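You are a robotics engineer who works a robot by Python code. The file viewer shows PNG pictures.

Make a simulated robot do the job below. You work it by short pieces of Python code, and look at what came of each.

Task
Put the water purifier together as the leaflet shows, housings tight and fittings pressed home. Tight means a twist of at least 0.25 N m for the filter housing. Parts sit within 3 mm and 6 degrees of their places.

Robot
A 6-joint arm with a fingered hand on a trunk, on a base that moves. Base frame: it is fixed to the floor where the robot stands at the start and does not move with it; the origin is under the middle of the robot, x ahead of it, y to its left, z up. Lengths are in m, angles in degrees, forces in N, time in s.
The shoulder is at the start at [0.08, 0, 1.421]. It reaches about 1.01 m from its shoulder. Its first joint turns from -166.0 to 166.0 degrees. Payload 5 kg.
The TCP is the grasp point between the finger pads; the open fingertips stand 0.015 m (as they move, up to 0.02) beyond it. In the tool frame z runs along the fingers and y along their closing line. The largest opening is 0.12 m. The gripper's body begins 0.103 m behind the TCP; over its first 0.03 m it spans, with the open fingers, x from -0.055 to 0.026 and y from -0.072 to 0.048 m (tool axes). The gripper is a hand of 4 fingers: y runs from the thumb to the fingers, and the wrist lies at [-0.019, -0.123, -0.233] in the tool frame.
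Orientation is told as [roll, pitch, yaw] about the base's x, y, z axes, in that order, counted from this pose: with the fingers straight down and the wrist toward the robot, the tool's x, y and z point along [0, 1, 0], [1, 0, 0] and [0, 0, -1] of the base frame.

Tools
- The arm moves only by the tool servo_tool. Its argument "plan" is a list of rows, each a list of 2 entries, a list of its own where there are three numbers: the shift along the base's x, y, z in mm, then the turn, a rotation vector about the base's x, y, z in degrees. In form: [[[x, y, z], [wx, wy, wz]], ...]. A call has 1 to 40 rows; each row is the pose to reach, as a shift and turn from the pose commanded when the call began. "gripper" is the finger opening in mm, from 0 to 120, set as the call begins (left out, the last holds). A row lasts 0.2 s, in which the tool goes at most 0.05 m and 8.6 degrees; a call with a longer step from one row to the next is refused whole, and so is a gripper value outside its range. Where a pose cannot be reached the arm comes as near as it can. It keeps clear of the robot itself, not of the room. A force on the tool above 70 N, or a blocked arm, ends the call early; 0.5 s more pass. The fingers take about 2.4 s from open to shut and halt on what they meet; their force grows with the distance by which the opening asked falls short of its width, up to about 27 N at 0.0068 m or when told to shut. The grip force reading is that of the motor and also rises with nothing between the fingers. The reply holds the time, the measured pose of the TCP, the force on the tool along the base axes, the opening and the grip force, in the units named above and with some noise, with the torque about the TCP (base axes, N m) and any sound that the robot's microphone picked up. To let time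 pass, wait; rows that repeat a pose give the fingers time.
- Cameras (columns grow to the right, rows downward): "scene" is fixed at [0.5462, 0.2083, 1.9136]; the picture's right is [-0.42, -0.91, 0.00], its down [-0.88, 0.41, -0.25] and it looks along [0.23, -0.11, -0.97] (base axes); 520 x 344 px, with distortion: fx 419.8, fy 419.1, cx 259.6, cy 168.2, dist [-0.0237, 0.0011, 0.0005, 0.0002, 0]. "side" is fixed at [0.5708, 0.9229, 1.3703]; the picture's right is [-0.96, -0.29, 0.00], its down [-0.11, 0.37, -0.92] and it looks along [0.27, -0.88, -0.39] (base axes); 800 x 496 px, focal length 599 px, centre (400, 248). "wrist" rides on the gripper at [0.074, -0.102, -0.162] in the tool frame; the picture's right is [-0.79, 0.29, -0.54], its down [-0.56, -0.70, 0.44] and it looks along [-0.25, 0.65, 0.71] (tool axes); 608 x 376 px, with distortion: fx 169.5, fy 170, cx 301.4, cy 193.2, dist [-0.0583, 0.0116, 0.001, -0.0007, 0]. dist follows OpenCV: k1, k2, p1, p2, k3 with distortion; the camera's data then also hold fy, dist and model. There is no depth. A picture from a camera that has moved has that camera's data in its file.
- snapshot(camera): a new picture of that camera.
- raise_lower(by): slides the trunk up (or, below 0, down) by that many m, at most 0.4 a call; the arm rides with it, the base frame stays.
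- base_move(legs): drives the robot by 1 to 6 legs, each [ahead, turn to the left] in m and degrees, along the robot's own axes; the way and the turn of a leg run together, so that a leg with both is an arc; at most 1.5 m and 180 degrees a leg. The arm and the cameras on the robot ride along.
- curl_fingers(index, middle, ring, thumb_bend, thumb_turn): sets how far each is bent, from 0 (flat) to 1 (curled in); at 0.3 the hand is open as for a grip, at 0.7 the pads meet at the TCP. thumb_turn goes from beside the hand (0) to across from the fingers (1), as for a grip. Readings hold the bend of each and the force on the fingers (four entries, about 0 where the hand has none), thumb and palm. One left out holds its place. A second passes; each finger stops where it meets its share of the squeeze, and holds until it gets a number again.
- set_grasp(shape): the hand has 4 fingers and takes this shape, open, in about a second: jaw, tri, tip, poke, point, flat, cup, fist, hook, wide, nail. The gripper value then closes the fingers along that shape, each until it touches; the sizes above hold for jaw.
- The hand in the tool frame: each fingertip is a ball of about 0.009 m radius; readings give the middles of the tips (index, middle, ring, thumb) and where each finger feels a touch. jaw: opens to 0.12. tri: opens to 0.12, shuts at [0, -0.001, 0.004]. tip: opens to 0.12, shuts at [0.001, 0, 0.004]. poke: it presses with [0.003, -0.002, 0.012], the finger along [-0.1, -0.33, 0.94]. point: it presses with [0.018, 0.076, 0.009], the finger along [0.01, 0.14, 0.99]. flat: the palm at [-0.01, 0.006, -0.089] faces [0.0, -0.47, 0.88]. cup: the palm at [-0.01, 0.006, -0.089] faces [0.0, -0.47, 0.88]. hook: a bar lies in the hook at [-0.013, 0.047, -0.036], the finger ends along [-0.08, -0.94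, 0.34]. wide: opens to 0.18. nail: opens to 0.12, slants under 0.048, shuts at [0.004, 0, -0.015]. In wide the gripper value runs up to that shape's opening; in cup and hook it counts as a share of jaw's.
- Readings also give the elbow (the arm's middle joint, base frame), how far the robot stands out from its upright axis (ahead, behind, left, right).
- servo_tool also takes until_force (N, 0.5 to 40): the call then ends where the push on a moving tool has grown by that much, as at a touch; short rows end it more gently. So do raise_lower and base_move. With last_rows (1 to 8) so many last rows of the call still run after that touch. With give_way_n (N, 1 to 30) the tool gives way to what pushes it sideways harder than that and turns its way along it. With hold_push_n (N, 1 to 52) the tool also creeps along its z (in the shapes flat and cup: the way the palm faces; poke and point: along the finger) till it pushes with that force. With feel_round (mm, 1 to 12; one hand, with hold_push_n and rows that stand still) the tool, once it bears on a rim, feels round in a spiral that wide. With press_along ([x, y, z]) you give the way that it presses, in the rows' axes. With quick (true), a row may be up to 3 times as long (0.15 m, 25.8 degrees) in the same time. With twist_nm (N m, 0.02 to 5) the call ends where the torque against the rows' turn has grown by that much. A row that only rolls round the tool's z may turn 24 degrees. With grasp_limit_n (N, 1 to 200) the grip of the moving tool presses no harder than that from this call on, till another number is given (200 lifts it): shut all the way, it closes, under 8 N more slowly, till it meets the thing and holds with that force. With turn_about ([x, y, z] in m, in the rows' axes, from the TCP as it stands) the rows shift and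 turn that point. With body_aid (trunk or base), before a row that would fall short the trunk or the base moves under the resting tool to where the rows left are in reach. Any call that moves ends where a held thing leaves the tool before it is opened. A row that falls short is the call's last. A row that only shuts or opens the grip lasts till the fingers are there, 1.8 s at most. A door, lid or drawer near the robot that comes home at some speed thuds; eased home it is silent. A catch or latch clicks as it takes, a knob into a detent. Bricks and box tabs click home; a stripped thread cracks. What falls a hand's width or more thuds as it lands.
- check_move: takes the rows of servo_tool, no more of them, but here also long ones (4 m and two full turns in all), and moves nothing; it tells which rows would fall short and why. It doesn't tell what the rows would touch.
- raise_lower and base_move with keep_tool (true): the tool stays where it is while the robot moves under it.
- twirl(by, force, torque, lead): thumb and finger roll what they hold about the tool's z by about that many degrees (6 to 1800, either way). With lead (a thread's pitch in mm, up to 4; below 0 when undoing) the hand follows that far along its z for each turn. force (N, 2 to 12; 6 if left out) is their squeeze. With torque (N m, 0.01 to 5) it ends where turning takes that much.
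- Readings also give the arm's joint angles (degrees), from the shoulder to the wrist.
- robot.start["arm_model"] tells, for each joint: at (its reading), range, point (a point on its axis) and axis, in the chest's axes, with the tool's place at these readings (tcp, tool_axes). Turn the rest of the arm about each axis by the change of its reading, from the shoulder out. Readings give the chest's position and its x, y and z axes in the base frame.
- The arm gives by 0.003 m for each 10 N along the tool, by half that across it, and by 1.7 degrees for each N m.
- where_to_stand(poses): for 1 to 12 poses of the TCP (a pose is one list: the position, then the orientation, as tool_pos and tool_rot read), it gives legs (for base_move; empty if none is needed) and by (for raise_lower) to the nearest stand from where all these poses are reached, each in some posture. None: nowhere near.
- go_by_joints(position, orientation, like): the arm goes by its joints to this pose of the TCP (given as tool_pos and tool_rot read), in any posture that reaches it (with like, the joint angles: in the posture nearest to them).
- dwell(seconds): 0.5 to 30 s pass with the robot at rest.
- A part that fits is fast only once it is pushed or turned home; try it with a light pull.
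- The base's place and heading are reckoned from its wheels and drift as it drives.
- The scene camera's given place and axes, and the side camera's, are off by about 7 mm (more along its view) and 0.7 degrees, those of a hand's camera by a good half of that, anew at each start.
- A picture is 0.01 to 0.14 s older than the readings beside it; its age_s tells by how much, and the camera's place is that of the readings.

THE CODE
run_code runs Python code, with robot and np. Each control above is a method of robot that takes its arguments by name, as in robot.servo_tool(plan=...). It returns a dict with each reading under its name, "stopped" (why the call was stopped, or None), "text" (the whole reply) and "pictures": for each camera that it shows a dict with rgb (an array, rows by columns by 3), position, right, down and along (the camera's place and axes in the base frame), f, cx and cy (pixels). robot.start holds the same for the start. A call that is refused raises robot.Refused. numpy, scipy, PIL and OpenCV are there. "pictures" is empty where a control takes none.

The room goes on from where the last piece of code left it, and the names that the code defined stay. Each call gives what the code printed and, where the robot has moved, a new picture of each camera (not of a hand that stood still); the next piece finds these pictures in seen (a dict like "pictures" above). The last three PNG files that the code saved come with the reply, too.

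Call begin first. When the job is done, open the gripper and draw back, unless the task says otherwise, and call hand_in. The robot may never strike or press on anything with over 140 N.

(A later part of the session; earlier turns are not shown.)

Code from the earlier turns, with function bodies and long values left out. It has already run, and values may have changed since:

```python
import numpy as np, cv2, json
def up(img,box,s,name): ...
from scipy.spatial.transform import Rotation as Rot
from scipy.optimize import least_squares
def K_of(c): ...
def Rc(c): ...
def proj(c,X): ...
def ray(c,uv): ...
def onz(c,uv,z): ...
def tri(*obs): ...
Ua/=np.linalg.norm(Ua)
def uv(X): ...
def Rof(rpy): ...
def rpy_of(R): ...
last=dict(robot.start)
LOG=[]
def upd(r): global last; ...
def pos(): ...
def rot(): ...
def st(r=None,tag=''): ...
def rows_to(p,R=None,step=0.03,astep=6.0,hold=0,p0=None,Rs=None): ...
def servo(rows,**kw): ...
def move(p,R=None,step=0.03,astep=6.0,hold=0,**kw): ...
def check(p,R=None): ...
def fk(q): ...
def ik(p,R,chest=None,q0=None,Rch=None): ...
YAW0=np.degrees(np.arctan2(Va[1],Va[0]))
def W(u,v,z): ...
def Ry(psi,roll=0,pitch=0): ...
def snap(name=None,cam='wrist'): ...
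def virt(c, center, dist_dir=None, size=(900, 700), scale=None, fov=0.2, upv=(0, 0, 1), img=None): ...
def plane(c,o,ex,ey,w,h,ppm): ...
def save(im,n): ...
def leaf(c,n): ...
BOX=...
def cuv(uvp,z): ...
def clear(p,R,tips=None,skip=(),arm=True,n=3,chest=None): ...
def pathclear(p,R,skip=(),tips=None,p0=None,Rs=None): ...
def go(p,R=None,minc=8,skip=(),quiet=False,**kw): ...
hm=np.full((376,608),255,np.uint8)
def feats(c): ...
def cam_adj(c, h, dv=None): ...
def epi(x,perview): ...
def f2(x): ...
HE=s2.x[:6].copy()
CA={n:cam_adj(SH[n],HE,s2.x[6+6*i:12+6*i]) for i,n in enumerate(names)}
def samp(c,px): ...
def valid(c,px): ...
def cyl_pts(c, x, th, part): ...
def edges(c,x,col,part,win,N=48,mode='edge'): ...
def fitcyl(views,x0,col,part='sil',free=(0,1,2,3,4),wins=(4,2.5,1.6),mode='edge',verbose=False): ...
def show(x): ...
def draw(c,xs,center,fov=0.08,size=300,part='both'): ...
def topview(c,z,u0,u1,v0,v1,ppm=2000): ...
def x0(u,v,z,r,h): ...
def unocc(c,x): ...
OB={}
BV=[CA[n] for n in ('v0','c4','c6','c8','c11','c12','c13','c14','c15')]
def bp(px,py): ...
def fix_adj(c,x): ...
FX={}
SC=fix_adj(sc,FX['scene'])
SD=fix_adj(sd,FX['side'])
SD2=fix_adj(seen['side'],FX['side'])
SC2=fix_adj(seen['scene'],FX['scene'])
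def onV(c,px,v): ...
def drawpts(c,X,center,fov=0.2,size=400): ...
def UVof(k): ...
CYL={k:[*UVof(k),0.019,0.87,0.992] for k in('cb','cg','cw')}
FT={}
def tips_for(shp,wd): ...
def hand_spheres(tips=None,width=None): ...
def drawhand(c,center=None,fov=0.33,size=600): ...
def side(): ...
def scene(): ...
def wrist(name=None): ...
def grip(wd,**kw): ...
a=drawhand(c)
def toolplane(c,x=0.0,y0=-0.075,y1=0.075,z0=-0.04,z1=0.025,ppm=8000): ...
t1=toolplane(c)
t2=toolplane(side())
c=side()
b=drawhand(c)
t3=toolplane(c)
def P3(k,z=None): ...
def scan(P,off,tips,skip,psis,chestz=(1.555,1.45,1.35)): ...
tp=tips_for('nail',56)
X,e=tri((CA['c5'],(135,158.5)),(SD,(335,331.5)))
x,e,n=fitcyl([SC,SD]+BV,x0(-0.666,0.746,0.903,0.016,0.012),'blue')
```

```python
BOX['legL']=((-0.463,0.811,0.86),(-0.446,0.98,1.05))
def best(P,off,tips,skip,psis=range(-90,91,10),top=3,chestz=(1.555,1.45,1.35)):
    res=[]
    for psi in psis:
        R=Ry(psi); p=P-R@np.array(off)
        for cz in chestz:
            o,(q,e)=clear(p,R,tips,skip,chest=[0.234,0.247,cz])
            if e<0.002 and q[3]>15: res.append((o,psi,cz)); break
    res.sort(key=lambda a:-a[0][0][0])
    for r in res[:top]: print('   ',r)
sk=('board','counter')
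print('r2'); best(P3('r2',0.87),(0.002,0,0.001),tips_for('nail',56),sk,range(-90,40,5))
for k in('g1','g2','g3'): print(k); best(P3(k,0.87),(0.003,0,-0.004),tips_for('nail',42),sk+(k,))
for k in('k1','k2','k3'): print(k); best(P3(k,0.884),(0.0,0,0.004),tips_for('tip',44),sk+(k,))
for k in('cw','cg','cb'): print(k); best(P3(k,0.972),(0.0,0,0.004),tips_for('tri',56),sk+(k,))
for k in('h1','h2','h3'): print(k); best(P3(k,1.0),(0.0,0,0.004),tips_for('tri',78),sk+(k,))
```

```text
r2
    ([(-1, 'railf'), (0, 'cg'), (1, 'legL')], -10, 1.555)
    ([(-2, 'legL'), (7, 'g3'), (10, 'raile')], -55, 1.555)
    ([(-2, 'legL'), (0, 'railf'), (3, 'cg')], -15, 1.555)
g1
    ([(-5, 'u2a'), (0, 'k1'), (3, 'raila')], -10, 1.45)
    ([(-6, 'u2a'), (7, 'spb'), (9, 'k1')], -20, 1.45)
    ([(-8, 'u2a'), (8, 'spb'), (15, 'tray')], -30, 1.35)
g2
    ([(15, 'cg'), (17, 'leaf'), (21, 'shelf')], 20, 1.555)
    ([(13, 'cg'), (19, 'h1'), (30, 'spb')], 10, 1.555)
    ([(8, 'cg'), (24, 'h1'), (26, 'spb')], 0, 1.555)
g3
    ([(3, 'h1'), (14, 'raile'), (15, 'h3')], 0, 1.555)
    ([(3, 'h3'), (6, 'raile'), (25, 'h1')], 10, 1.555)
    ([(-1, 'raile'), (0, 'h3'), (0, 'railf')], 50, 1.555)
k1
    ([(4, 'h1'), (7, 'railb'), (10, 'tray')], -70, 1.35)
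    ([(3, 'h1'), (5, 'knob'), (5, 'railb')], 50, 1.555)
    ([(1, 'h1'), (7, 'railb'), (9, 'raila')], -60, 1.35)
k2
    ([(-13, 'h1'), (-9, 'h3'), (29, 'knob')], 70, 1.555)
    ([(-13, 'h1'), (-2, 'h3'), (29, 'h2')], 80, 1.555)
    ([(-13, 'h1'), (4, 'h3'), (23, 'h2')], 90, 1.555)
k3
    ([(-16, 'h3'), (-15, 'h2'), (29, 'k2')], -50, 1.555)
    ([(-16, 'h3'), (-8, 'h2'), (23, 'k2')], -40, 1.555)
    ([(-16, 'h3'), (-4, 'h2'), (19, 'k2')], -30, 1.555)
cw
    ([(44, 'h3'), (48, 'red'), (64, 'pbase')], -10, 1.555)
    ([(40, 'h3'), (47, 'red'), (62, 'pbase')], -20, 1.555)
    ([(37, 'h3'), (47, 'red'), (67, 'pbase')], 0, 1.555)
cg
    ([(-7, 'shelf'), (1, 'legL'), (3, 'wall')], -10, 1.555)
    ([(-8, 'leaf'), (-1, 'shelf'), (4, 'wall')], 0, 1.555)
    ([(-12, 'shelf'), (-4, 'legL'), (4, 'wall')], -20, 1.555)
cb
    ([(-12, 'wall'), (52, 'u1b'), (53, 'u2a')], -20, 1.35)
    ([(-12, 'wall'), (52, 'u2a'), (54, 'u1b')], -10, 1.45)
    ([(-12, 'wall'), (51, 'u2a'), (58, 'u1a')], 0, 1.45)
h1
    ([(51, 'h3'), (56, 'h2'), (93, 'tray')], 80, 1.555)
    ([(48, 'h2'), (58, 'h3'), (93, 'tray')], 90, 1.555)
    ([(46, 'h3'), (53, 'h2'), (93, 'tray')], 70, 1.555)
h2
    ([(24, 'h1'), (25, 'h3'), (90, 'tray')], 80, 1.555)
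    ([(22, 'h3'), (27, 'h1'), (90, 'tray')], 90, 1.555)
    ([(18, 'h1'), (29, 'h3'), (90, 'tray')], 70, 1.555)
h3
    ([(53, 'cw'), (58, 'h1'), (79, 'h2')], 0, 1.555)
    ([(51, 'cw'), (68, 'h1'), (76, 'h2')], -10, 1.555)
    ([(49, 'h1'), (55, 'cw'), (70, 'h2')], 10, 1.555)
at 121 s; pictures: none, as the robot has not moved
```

```python
go(W(-0.76,0.44,1.10),Ry(55),minc=25,gripper=80)
c=wrist('s1')
go(W(-0.80,0.42,1.02),Ry(80),minc=25)
c2=wrist('s2')
def grid(im,u0,v1,ppm,step=0.05):
    im=im.copy()
    for u in np.arange(np.ceil(u0/step)*step,u0+im.shape[1]/ppm,step):
        for v in np.arange(np.floor(v1/step)*step,v1-im.shape[0]/ppm,-step):
            p=(int((u-u0)*ppm),int((v1-v)*ppm)); cv2.circle(im,p,2,(255,255,0),-1)
            if abs(round(u/step))%2==0 and abs(round(v/step))%2==0: cv2.putText(im,f'{u:.2f},{v:.2f}',p,0,0.35,(255,255,0))
    return im
save(np.hstack([grid(topview(cc,0.862,-1.05,-0.6,0.1,0.7,1100),-1.05,0.7,1100) for cc in (c,c2)]),'a.png')
```

```text
go [-0.761  0.439  1.101] psi 55.2 err [-0.5  0.9  0.7] clr (92, 'h2') stop None
go [-0.8    0.422  1.021] psi 79.9 err [ 1.7 -1.2  1.2] clr (121, 'h2') stop None
at 124 s; pictures: scene, wrist, side, a.png
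```

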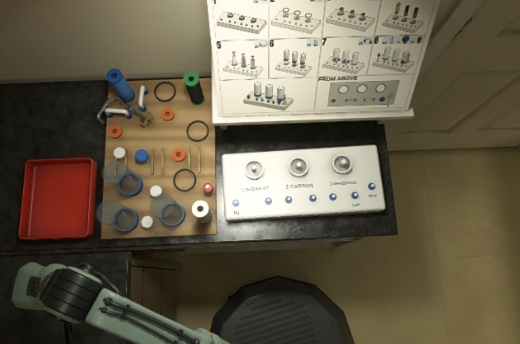

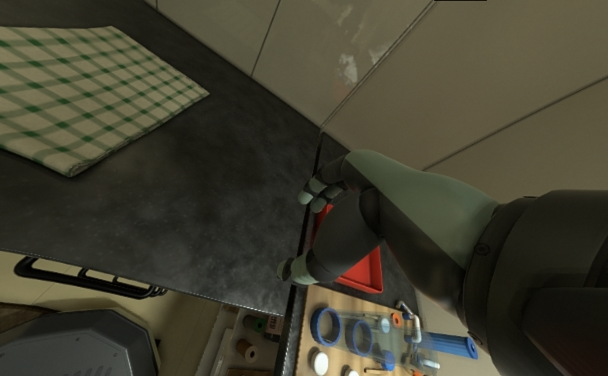

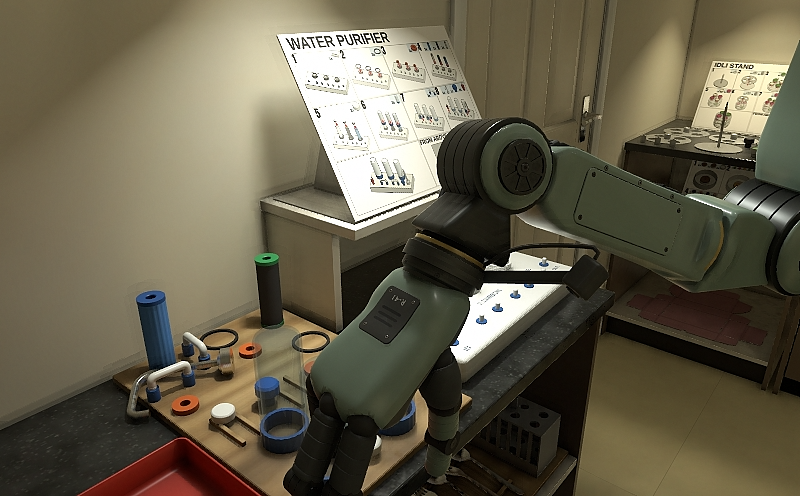

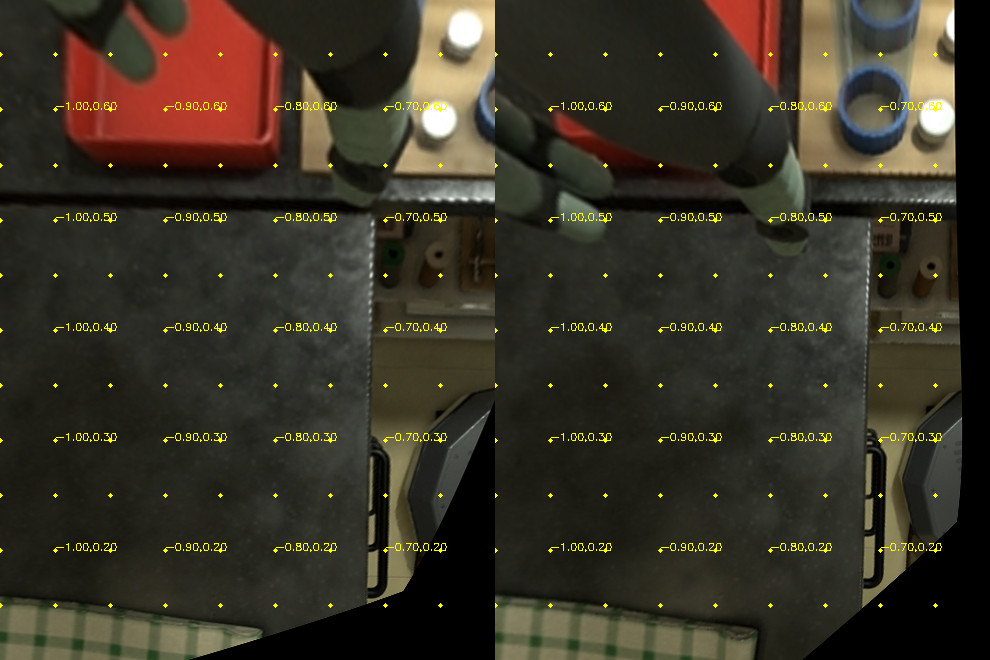

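```python
BOX['side']=((-1.5,-0.5,0),(-0.712,0.505,0.868))
def fine(p,R=None,tol=0.35,n=4,verbose=False,**kw):
    R=rot() if R is None else R
    for i in range(n):
        e=np.array(p)-pos(); w=Rot.from_matrix(R@rot().T).as_rotvec(degrees=True)
        if verbose: print('  fine',np.round(e*1000,1),np.round(w,2))
        if np.abs(e).max()*1000<tol and np.abs(w).max()<0.3: break
        servo([[(e*1000).tolist(),w.tolist()]]*3,**kw)
    return np.round((pos()-p)*1000,1)
go(W(-0.76,0.44,1.09),Ry(55),minc=25)
go(P3('h3',1.075),Ry(0),minc=25)
print(fine(P3('h3',1.06),Ry(0),verbose=True))
c=wrist()
save(np.hstack([draw(cc,[np.r_[OB[k][:2],1.019,0.028,0.149] for k in('h1','h2','h3')],W(-0.65,0.61,0.96),fov=0.27,size=600) for cc in (side(),c)]),'a.png')
```

```text
go [-0.762  0.439  1.092] psi 55.0 err [-0.5  1.8  2.3] clr (115, 'h2') stop None
go [-0.59   0.59   1.071] psi 0.2 err [ 0.1 -0.6 -4. ] clr (38, 'h3') stop None
  fine [ -0.1   0.6 -11. ] [-0.17 -0.15 -0.16]
  fine [-1.  -1.2 -0.3] [ 0.06 -0.13 -0.36]
  fine [ 0.5 -0.2 -1.2] [ 0.02 -0.22  0.24]
  fine [ 0.2 -0.3 -1.2] [0.24 0.33 0.24]
[ 0.7 -1.1 -1.6]
at 131 s; pictures: scene, wrist, side, a.png
```

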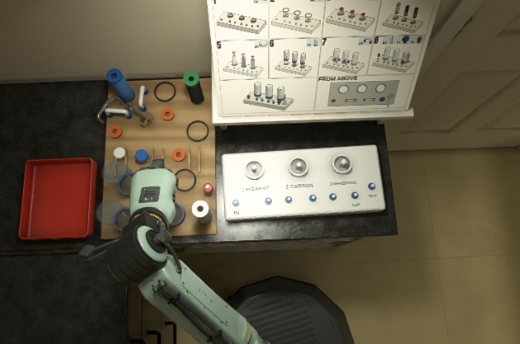

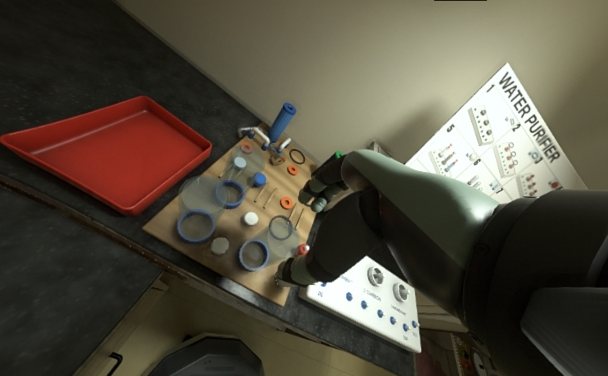

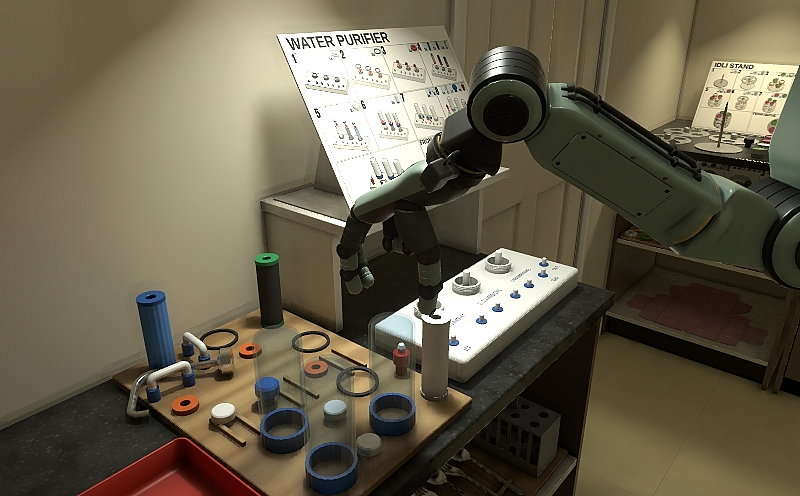

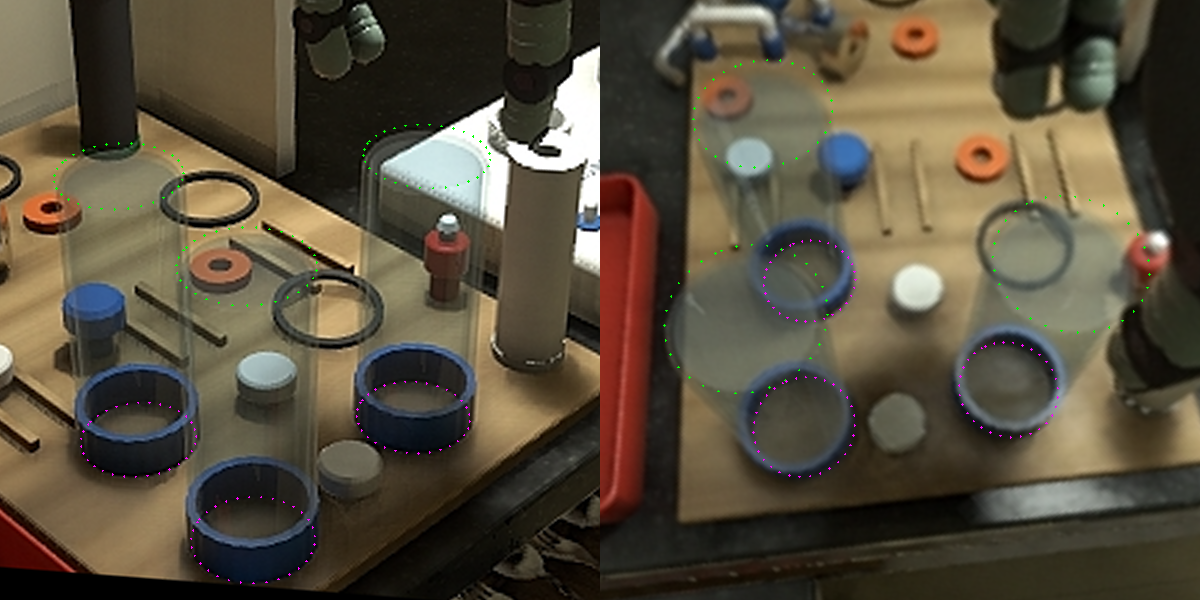

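```python
p0=pos()
def stp(d,n=3):
    servo([[list(map(float,d)),[0,0,0]]]*n); return np.round((pos()-p0)*1000,1), last['tool_rot']
cum=np.zeros(3)
for d in [(0,0,0),(0,0,0),(.5,0,0),(.5,0,0),(.5,0,0),(.5,0,0),(-.5,0,0),(-.5,0,0),(-.5,0,0),(-.5,0,0),(0,.5,0),(0,.5,0),(0,.5,0),(0,.5,0),(0,-.5,0),(0,-.5,0),(0,-.5,0),(0,-.5,0),(0,0,1),(0,0,1),(0,0,1),(0,0,-1),(0,0,-1),(0,0,-1),(0,0,-3),(0,0,-3)]:
    cum+=d; print(cum,*stp(d),last['chest position'])
```

```text
[0. 0. 0.] [-0.1  0.3  0. ] [0.0, 0.3, -21.5] [0.2325, 0.2465, 1.5551]
[0. 0. 0.] [-0.1  0.2  0. ] [0.0, 0.3, -21.5] [0.2325, 0.2464, 1.5551]
[0.5 0.  0. ] [-0.1  0.2  0. ] [0.0, 0.3, -21.5] [0.2325, 0.2464, 1.5551]
[1. 0. 0.] [-0.1 -0.9 -0.7] [0.0, 0.3, -21.5] [0.2326, 0.2464, 1.5551]
[1.5 0.  0. ] [-0.3 -0.9 -0.7] [0.0, 0.3, -21.5] [0.2325, 0.2464, 1.5551]
[2. 0. 0.] [ 0.4 -1.2 -0.7] [0.0, 0.3, -21.5] [0.2327, 0.2465, 1.5551]
[1.5 0.  0. ] [ 0.3 -1.3 -0.6] [0.0, 0.3, -21.5] [0.2325, 0.2464, 1.5551]
[1. 0. 0.] [ 0.3 -1.3 -0.6] [0.0, 0.3, -21.5] [0.2325, 0.2464, 1.5551]
[0.5 0.  0. ] [-0.4 -1.3  0.1] [0.0, 0.2, -21.5] [0.2324, 0.2464, 1.5551]
[0. 0. 0.] [-0.3 -1.2  0. ] [0.0, 0.3, -21.5] [0.2325, 0.2464, 1.5551]
[0.  0.5 0. ] [-0.3 -1.2  0.1] [0.0, 0.3, -21.5] [0.2325, 0.2464, 1.5551]
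[0. 1. 0.] [-0.2  0.7 -1.3] [0.0, 0.3, -21.5] [0.2325, 0.2464, 1.5551]
[0.  1.5 0. ] [-0.2  0.7 -1.3] [0.0, 0.3, -21.5] [0.2325, 0.2464, 1.5551]
[0. 2. 0.] [0.1 0.7 0.1] [0.0, 0.3, -21.5] [0.2325, 0.2464, 1.5551]
[0.  1.5 0. ] [-1.1  0.7 -1.5] [0.0, 0.3, -21.5] [0.2325, 0.2464, 1.5551]
[0. 1. 0.] [-1.2  0.8 -1.6] [0.0, 0.3, -21.5] [0.2325, 0.2464, 1.5551]
[0.  0.5 0. ] [-0.8 -0.9 -0.6] [0.0, 0.3, -21.5] [0.2325, 0.2464, 1.5551]
[0. 0. 0.] [-1.6 -2.2 -0.5] [0.0, 0.3, -21.5] [0.2325, 0.2464, 1.5551]
[0. 0. 1.] [-2.2 -1.5 -0.3] [0.0, 0.3, -21.5] [0.2325, 0.2464, 1.5551]
[0. 0. 2.] [-0.9 -1.7  2. ] [0.0, 0.3, -21.5] [0.2325, 0.2464, 1.5551]
[0. 0. 3.] [-1.6 -0.6  3.6] [0.0, 0.3, -21.5] [0.2325, 0.2464, 1.5551]
[0. 0. 2.] [-1.8 -1.8  1.7] [0.0, 0.3, -21.5] [0.2325, 0.2464, 1.5551]
[0. 0. 1.] [-1.9 -1.9  1.7] [0.0, 0.3, -21.5] [0.2325, 0.2464, 1.5551]
[0. 0. 0.] [-1.3 -1.  -1.3] [0.0, 0.2, -21.5] [0.2325, 0.2464, 1.5551]
[ 0.  0. -3.] [-1.5 -1.6 -3.8] [0.0, 0.3, -21.5] [0.2326, 0.2464, 1.5551]
[ 0.  0. -6.] [-0.7 -1.6 -6.9] [0.0, 0.3, -21.5] [0.2325, 0.2464, 1.5551]
at 149 s; pictures: scene, wrist, side
```

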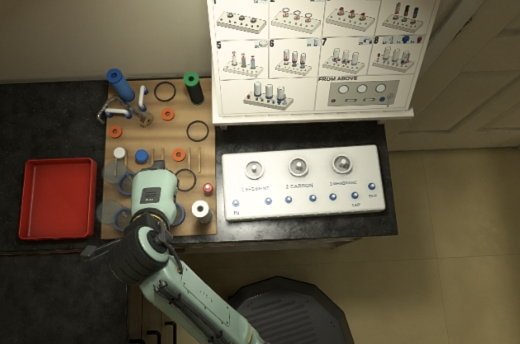

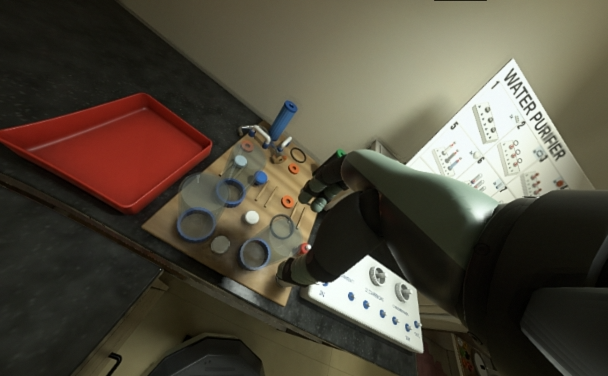

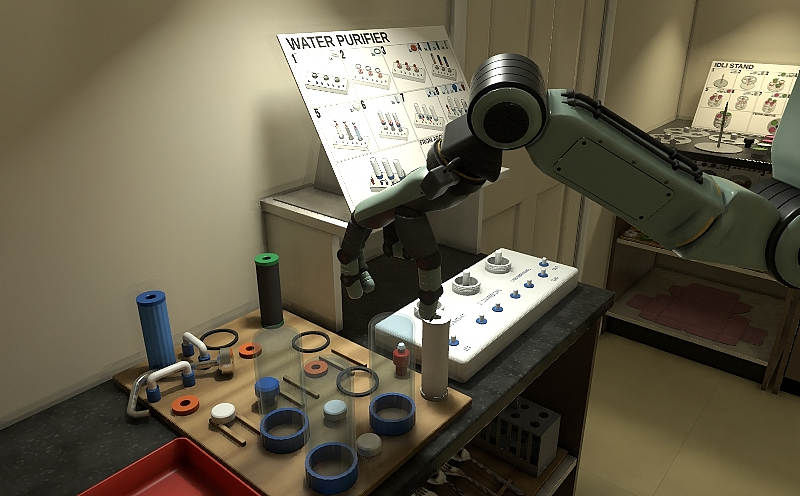

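```python
ref=wrist(); g0=cv2.cvtColor(ref['rgb'],cv2.COLOR_RGB2GRAY)
mk=np.zeros_like(g0); cv2.fillPoly(mk,[proj(ref,[W(u,v,0.87) for u,v in[(-0.77,0.70),(-0.77,0.96),(-0.52,0.96),(-0.52,0.68)]]).astype(int),proj(ref,[W(u,v,0.905) for u,v in[(-0.45,0.57),(-0.45,0.70),(-0.1,0.70),(-0.1,0.57)]]).astype(int)],255); mk&=cv2.erode(hm,np.ones((15,15)))
k0=cv2.goodFeaturesToTrack(g0,150,0.02,4,mask=mk).reshape(-1,2)
X0=onz(ref,k0,0.875); m=(X0@Ua)>-0.47; X0[m]=onz(ref,k0[m],0.906)
def truemove():
    c=wrist(); k1,s_,_=cv2.calcOpticalFlowPyrLK(g0,cv2.cvtColor(c['rgb'],cv2.COLOR_RGB2GRAY),k0,None,winSize=(13,13))
    def f(x):
        o=dict(ref); o['position']=ref['position']+x; return (proj(o,X0)-k1).ravel()
    return np.round(least_squares(f,np.zeros(3),loss='cauchy',f_scale=0.2,x_scale=0.001).x*1000,2)
p0=pos(); cum=np.zeros(3)
for d in [(0,0,0),(.5,0,0),(.5,0,0),(1,0,0),(-.5,0,0),(-.5,0,0),(-1,0,0),(0,.5,0),(0,.5,0),(0,1,0),(0,-.5,0),(0,-.5,0),(0,-1,0),(0,0,1),(0,0,2),(0,0,-1),(0,0,-2)]:
    cum+=d; a=stp(d); print(cum,'read',a[0],'true',truemove())
```

```text
[0. 0. 0.] read [ 0.  -0.1  0.1] true [ 0.16 -0.12  0.01]
[0.5 0.  0. ] read [ 0.  -0.1  0.1] true [ 0.17 -0.14 -0.01]
[1. 0. 0.] read [ 1.6 -1.5  0.3] true [ 1.11 -0.37 -0.04]
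[2. 0. 0.] read [ 1.6 -1.4  0.5] true [ 1.16 -0.47  0.07]
[1.5 0.  0. ] read [0.5 0.2 1.7] true [ 1.2  -0.58  1.02]
[1. 0. 0.] read [0.5 0.2 1.7] true [ 1.19 -0.56  1.  ]
[0. 0. 0.] read [-0.3  0.4 -0.1] true [0.36 0.06 1.01]
[0.  0.5 0. ] read [-0.3  0.3 -0.1] true [ 0.32 -0.05  0.91]
[0. 1. 0.] read [-0.1  0.9 -0.3] true [0.68 1.25 0.8 ]
[0. 2. 0.] read [0.2 3.3 0.4] true [0.35 2.6  1.84]
[0.  1.5 0. ] read [0.3 3.1 0.4] true [0.34 2.32 1.71]
[0. 1. 0.] read [ 0.8  0.4 -0.2] true [-0.07  1.58  0.7 ]
[0. 0. 0.] read [-0.9  1.2 -0.5] true [0.24 0.83 0.66]
[0. 0. 1.] read [0.5 0.3 1.1] true [0.33 0.75 1.59]
[0. 0. 3.] read [0.7 1.3 3.5] true [0.4  0.72 3.55]
[0. 0. 2.] read [0.2 1.3 2.6] true [0.42 0.79 2.47]
[0. 0. 0.] read [0.6 1.6 1.6] true [0.42 0.77 1.25]
at 161 s; pictures: scene, wrist, side
```

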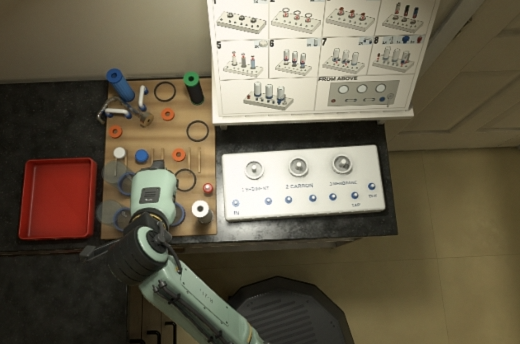

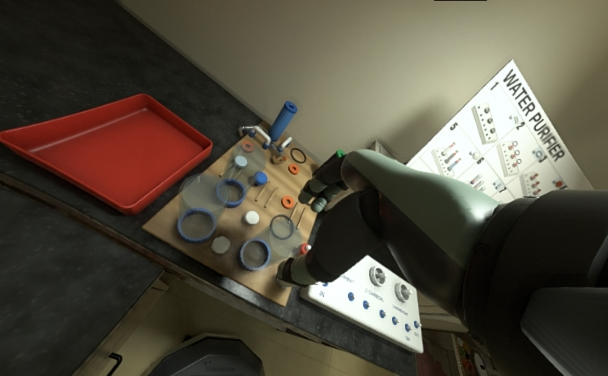

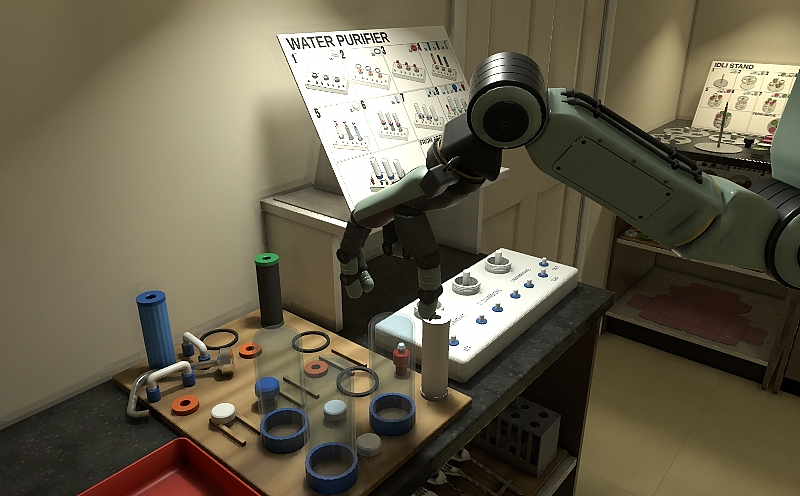

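```python
for k in('h1','h2','h3'): CYL[k][4]=1.019
def rel(d,w=(0,0,0),step=10,astep=6,hold=0,**kw):
    d=np.array(d,float);w=np.array(w,float); n=int(max(1,np.ceil(np.linalg.norm(d)/step),np.ceil(np.linalg.norm(w)/astep)))
    rows=[[(d*(i+1)/n).tolist(),(w*(i+1)/n).tolist()] for i in range(n)]
    return servo(rows+[rows[-1]]*hold,**kw)
def extra(r=None):
    r=r or last; skipk=('clock','tool_pos','tool_rot','ft_force','torque','width','grip_force','shape','bend','finger forces','fingertips','joint angles','elbow','trunk travel','robot x','stands out','chest','joints allow','mean force')
    return [l for l in r['text'].split('\n') if not l.startswith(skipk)]
def rep(tag=''):
    r=last; print(tag,'uvz',uv(pos()).tolist(),'psi',round(r['tool_rot'][2]-YAW0,1),'rp',r['tool_rot'][:2],'F',r.get('mean force',r['ft_force']),'T',r['torque'],'w',r['width'],'g',r['grip_force'],'ff',r['finger forces'],extra())
go(P3('h3',1.0),Ry(0),skip=('h3',),step=0.01,until_force=4); rep()
grip(30,grasp_limit_n=10); rep(); print(last['fingertips'])
upd(robot.dwell(seconds=0.5)); rep()
c0_=wrist()
rel([0,0,20],step=5,hold=3); rep()
save(np.hstack([virt(cc,P3('h3',0.96),size=(500,600),fov=0.16)['rgb'] for cc in (side(),wrist())]),'a.png')
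```

```text
go [-0.589  0.589  1.   ] psi -0.2 err [-1.3 -1.1 -0.1] clr (49, 'cw') stop None
 uvz [-0.589, 0.589, 1.0] psi -0.2 rp [-0.1, -0.3] F [0.0, 0.6, -0.5] T [-0.01, 0.01, -0.01] w 0.0788 g 0.1 ff [0.0, 0.0, 0.1, 0.0, 0.0, 0.0] []
 uvz [-0.589, 0.589, 1.0] psi -0.2 rp [-0.1, -0.3] F [0.03, -0.2, 0.35] T [-0.01, 0.01, -0.01] w 0.0496 g 10.0 ff [4.6, 3.9, 0.0, 0.0, 8.9, 0.0] ['touch: [[0.0096, 0.027, 0.0051], [-0.0082, 0.0266, 0.0047], -, [0.0004, -0.0285, 0.0042]]']
[[0.0117, 0.0326, 0.0045], [-0.0112, 0.0328, 0.0046], [-0.0332, -0.008, -0.07], [0.0002, -0.0368, 0.0032]]
 uvz [-0.59, 0.59, 0.999] psi -0.2 rp [-0.1, -0.3] F [-0.51, -0.45, 0.04] T [-0.03, -0.04, 0.0] w 0.0491 g 10.7 ff [4.8, 3.9, 0.0, 0.0, 9.4, 0.0] ['touch: [[0.0089, 0.0261, 0.0046], [-0.0074, 0.0262, 0.0053], -, [0.0003, -0.0287, 0.0037]]']
 uvz [-0.589, 0.589, 1.019] psi -0.2 rp [-0.1, -0.3] F [0.19, 0.04, -1.24] T [-0.03, -0.03, 0.0] w 0.0491 g 9.8 ff [5.0, 4.0, 0.1, 0.1, 9.4, 0.0] ['touch: [[0.009, 0.0265, 0.0046], [-0.0081, 0.0259, 0.0054], -, [0.0001, -0.0289, 0.0032]]']
at 167 s; pictures: scene, wrist, side, a.png
```

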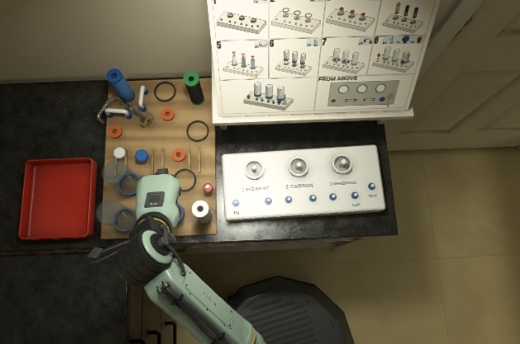

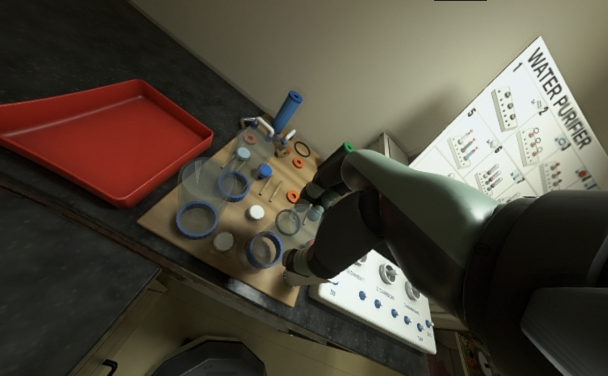

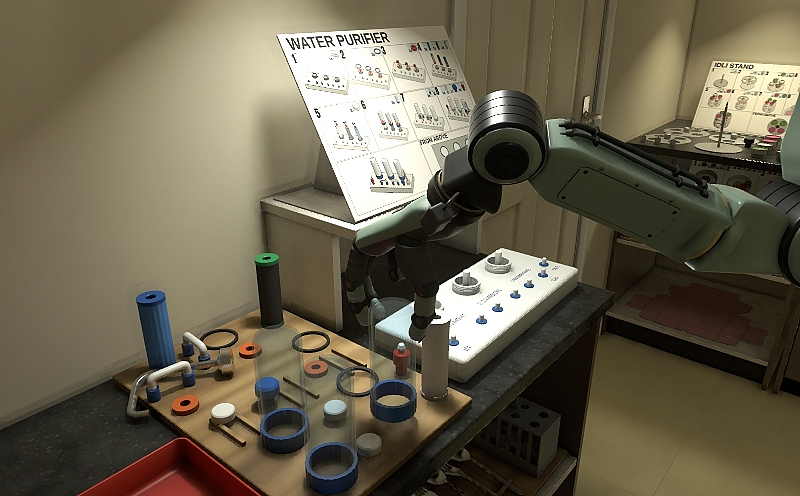

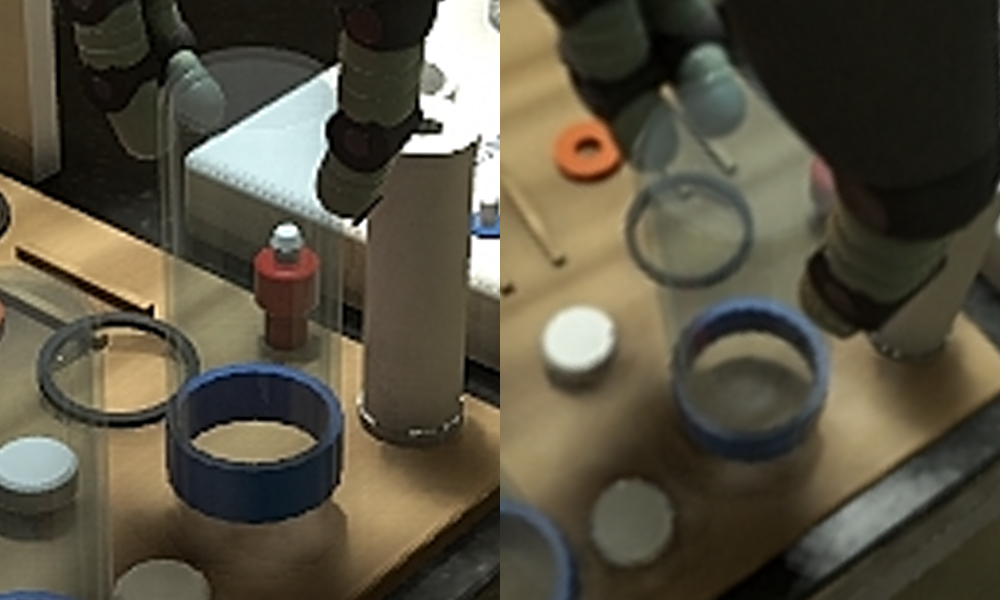

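```python
_hs=hand_spheres; HELD=[]
def hand_spheres(tips=None,width=None):
    S=_hs(tips)
    return np.r_[S,np.array(HELD)] if len(HELD) else S
def held_cyl(r,z0,z1,x=0,y=0):
    global HELD
    HELD=[(x+r*0.6*np.cos(a),y+r*0.6*np.sin(a),z,r*0.45) for z in np.linspace(z0+r*.45,z1-r*.45,max(2,int((z1-z0)/0.015))) for a in np.arange(6)*np.pi/3]
held_cyl(0.030,-0.019,0.13); del CYL['h3']
go(P3('h3',1.045),Ry(0),minc=5)
go(W(-0.60,0.47,1.045),Ry(20),minc=10)
go(W(-0.79,0.27,1.03),Ry(80),minc=10)
def down_until(dz,F=3,step=2,**kw):
    z0=pos()[2]; r=rel([0,0,-dz],step=max(step,dz/39),until_force=F,**kw); return r
down_until(50,2.5); rep()
upd(robot.dwell(seconds=0.5)); rep()
```

```text
go [-0.592  0.589  1.044] psi 0.3 err [ 0.1  1.1 -0.9] clr (19, 'board') stop None
go [-0.599  0.469  1.047] psi 19.9 err [-1.3 -0.3  1.7] clr (32, 'cw') stop None
go [-0.79   0.274  1.03 ] psi 80.1 err [ 3.8 -1.   0.2] clr (32, 'side') stop None
 uvz [-0.791, 0.271, 0.988] psi 79.9 rp [0.4, -0.1] F [-0.2, 0.0, 0.2] T [0.05, 0.0, -0.02] w 0.0483 g 10.4 ff [5.3, 4.1, 0.0, 0.0, 9.2, 0.0] ['touch: [[0.0095, 0.0271, 0.0053], [-0.0076, 0.026, 0.0049], -, [-0.0004, -0.029, 0.0038]]', "stopped in row 23: the force on the tool changed by as much as was asked; the commanded pose now lies on the row's line, as far along as the tool got"]
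 uvz [-0.79, 0.271, 0.988] psi 79.9 rp [0.4, -0.1] F [-0.1, 0.27, 0.05] T [0.04, 0.0, 0.01] w 0.0483 g 11.0 ff [5.3, 4.1, 0.0, 0.0, 9.2, 0.1] ['touch: [[0.0092, 0.0265, 0.0049], [-0.0078, 0.0259, 0.0056], -, [-0.0002, -0.029, 0.0034]]']
at 177 s; pictures: scene, wrist, side
```

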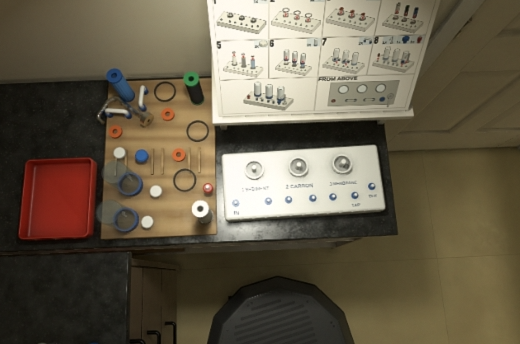

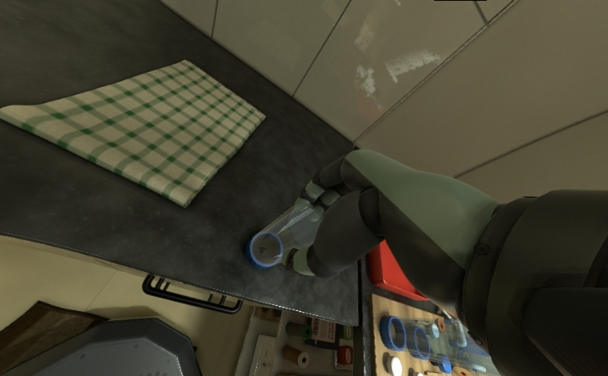

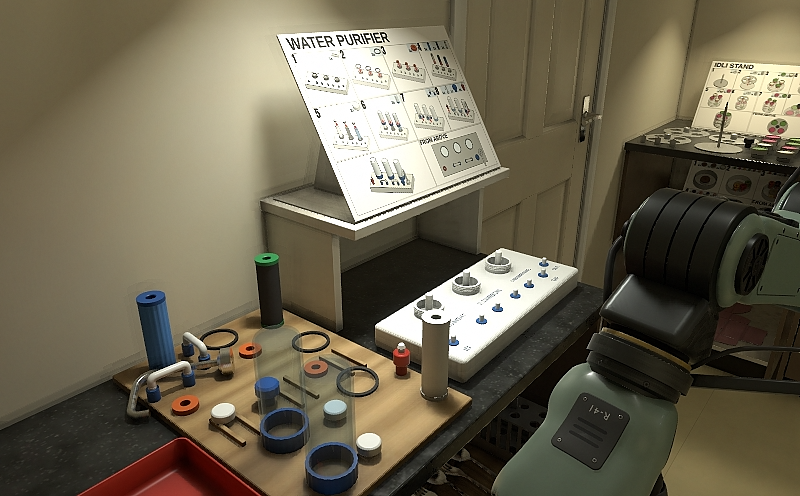

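```python
BOX['side']=((-1.5,-0.5,0),(-0.712,0.505,0.860))
def release_up(wd,dz=60,step=10):
    global HELD
    grip(wd); HELD=[]; rel([0,0,dz],step=step)
OB['h3']=np.r_[pos()[:2],0.882,0.0296,0.022]
release_up(80,70); CYL['h3']=[*UVof('h3'),0.03,0.86,1.008]
go(W(-0.76,0.42,1.09),Ry(70),minc=15)
go(P3('h1',1.075),Ry(70),minc=15)
go(P3('h1',1.0),Ry(70),skip=('h1',),step=0.01,until_force=4)
grip(30,grasp_limit_n=10); rep()
held_cyl(0.030,-0.019,0.13); del CYL['h1']
rel([0,0,50],step=5,hold=2); rep()
```

```text
go [-0.76   0.421  1.091] psi 70.4 err [0.9 0.  1.4] clr (39, 'h3') stop None
go [-0.697  0.672  1.073] psi 69.7 err [-2.4  0.4 -1.7] clr (46, 'h1') stop None
go [-0.697  0.676  1.   ] psi 70.2 err [ 2.3 -1.2 -0.2] clr (52, 'h2') stop None
 uvz [-0.697, 0.676, 1.0] psi 70.2 rp [0.0, 0.1] F [-0.04, -0.22, 0.04] T [-0.01, 0.0, 0.01] w 0.0489 g 9.6 ff [5.3, 4.1, 0.0, 0.0, 10.1, 0.1] ['touch: [[0.0091, 0.0251, 0.0055], [-0.009, 0.0252, 0.0047], -, [0.0002, -0.0293, 0.0038]]']
 uvz [-0.698, 0.676, 1.05] psi 70.2 rp [0.0, 0.0] F [0.2, -0.13, -1.03] T [0.01, 0.0, 0.0] w 0.0483 g 9.7 ff [5.2, 4.3, 0.0, 0.0, 9.8, 0.0] ['touch: [[0.0088, 0.0264, 0.0048], [-0.0095, 0.0243, 0.0043], -, [-0.001, -0.0294, 0.0037]]']
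at 192 s; pictures: scene, wrist, side
```

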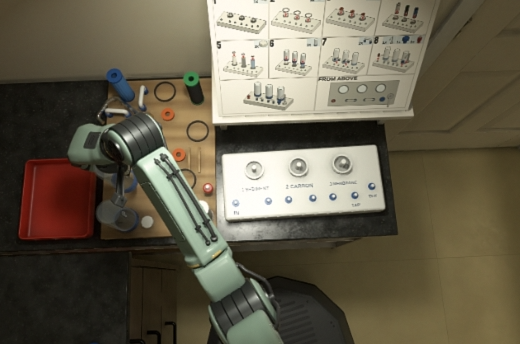

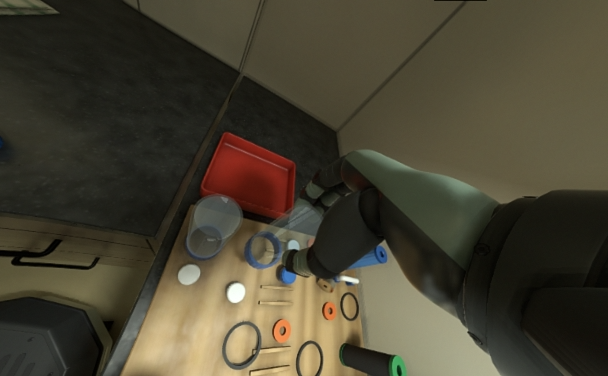

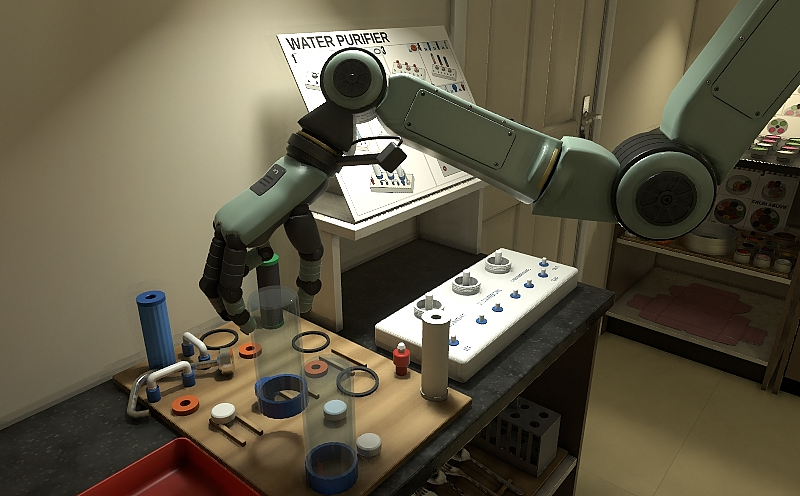

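```python
go(W(-0.62,0.66,1.06),Ry(60),minc=10)
go(W(-0.61,0.49,1.06),Ry(60),minc=10)
go(W(-0.80,0.41,1.04),Ry(80),minc=10)
go(W(-0.80,0.41,1.005),Ry(80),minc=5)
down_until(25,2.5); rep()
OB['h1']=np.r_[pos()[:2],0.882,0.0296,0.022]
release_up(80,70); CYL['h1']=[*UVof('h1'),0.03,0.86,1.008]
go(W(-0.72,0.44,1.08),Ry(50),minc=15)
```

```text
go [-0.618  0.661  1.061] psi 59.8 err [ 0.1 -2.7  0.9] clr (31, 'h2') stop None
go [-0.61   0.488  1.059] psi 60.3 err [-2.2  1.1 -1.3] clr (32, 'h2') stop None
go [-0.803  0.411  1.043] psi 79.9 err [1.4 2.2 2.7] clr (50, 'side') stop None
go [-0.8    0.41   1.003] psi 80.0 err [-0.3 -0.3 -2. ] clr (15, 'side') stop None
 uvz [-0.8, 0.409, 0.987] psi 80.0 rp [0.1, -0.1] F [0.5, -0.7, -0.8] T [-0.02, 0.01, 0.01] w 0.0471 g 10.2 ff [6.1, 5.0, 0.1, 0.1, 9.7, 0.0] ['touch: [[0.0083, 0.026, 0.0046], [-0.008, 0.0249, 0.005], -, [-0.0003, -0.0299, 0.0038]]', "stopped in row 10: the force on the tool changed by as much as was asked; the commanded pose now lies on the row's line, as far along as the tool got"]
go [-0.721  0.441  1.081] psi 50.3 err [1.6 0.4 1. ] clr (39, 'h1') stop None
at 206 s; pictures: scene, wrist, side
```

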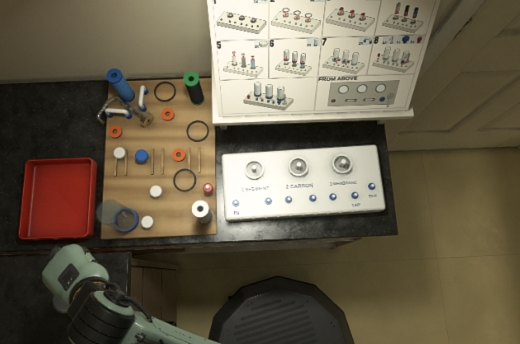

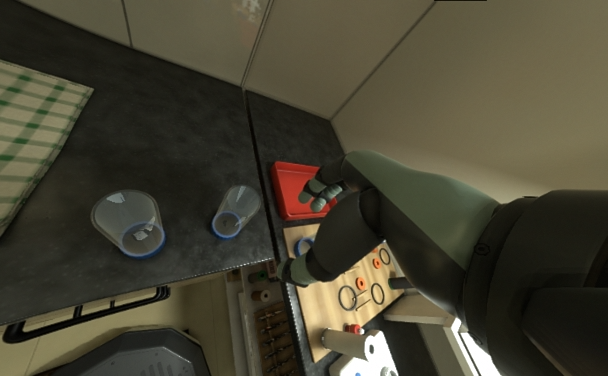

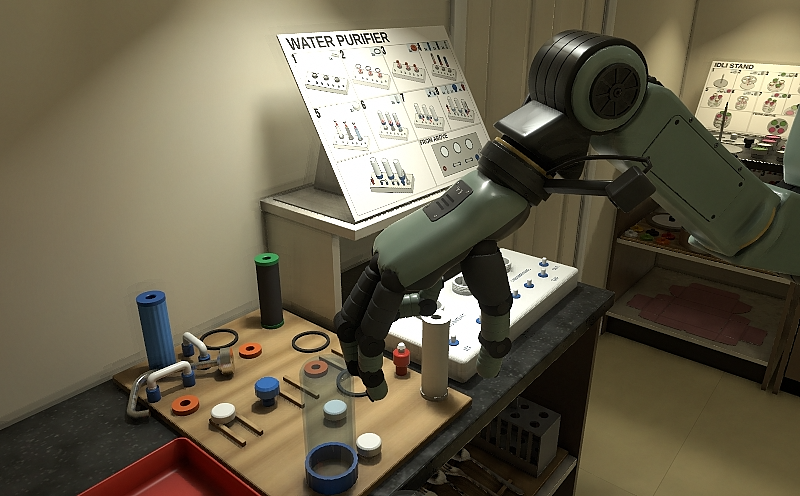

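```python
best(P3('r3',0.870),(0.002,0,0.001),tips_for('nail',56),sk,range(-60,91,5),top=5)
upd(robot.set_grasp(shape='nail')); grip(56); print(last['fingertips'])
go(W(-0.60,0.66,1.07),Ry(20),minc=15)
```

```text
([(7, 'k2'), (8, 'railf'), (9, 'red')], 90, 1.555)
    ([(5, 'g3'), (7, 'red'), (12, 'cw')], 35, 1.555)
    ([(4, 'red'), (9, 'raild'), (11, 'k2')], 85, 1.555)
    ([(3, 'g3'), (9, 'cw'), (12, 'red')], 30, 1.555)
    ([(3, 'red'), (9, 'g3'), (16, 'cw')], 40, 1.555)
[[0.0014, 0.035, -0.007], [-0.0119, -0.0036, -0.0564], [-0.0332, -0.0079, -0.0653], [0.0015, -0.0373, -0.008]]
go [-0.599  0.659  1.072] psi 19.7 err [-1.2 -0.3  1.8] clr (54, 'h2') stop None
at 211 s; pictures: scene, wrist, side
```

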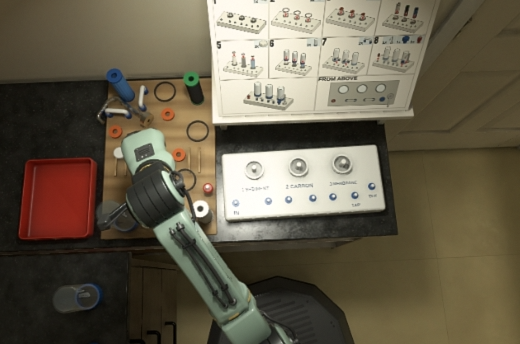

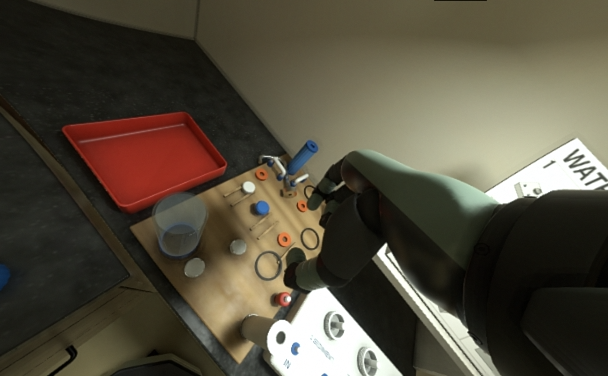

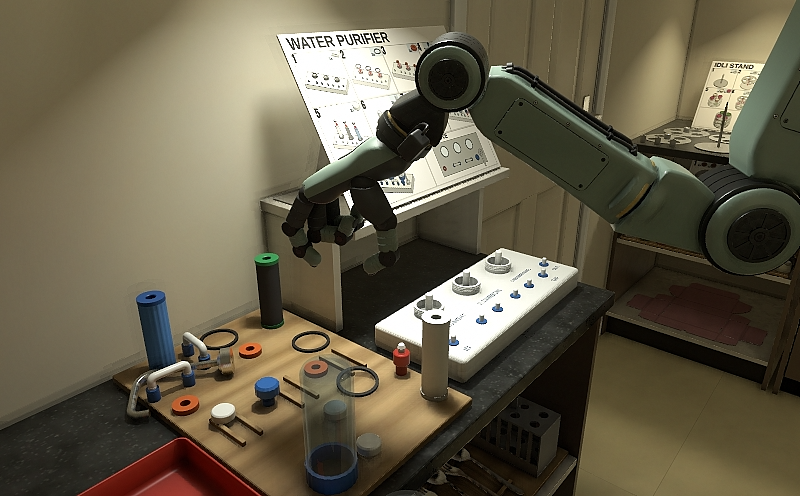

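```python
NO=np.array([0.002,-0.0008,0.0])
R=Ry(33); p=P3('r3',0.0)-R@NO
go(p+[0,0,1.03],R,minc=10)
go(p+[0,0,0.95],R,minc=5,step=0.015)
c=wrist(); x,e,n=fitcyl([c],OB['r3'],'dark',part='top',free=(0,1),mode='ridge'); print(show(x),e,n)
go(p+[0,0,0.888],R,minc=3,step=0.01,hold=2); rep()
c=wrist(); x,e,n=fitcyl([c],OB['r3'],'dark',part='top',free=(0,1),mode='ridge'); print(show(x),e,n, 'tool',rot().T@(x[:3]-pos())*1000)
s_=side()
save(np.hstack([draw(c,[x],x[:3]+[0,0,0.01],fov=0.14,size=600),draw(s_,[OB['r3']],x[:3]+[0,0,0.01],fov=0.16,size=600)]),'a.png')
```

```text
go [-0.56   0.679  1.027] psi 33.0 err [-0.2  0.1 -2.6] clr (54, 'cw') stop None
go [-0.559  0.679  0.95 ] psi 33.1 err [ 0.3 -0.4  0.1] clr (22, 'cw') stop None
[-561.5  677.2  874.1   27.5    0. ] 0.32 30
go [-0.559  0.679  0.89 ] psi 33.1 err [-0.3 -0.9  1.9] clr (10, 'red') stop None
 uvz [-0.559, 0.679, 0.89] psi 33.1 rp [-0.1, 0.0] F [0.65, 0.09, 0.06] T [-0.01, 0.01, -0.02] w 0.0559 g 0.1 ff [0.1, 0.0, 0.0, 0.0, 0.0, 0.0] []
[-560.4  675.5  874.1   27.5    0. ] 0.28 25 tool [ 3.4207 -1.743  15.825 ]
at 216 s; pictures: scene, wrist, side, a.png
```

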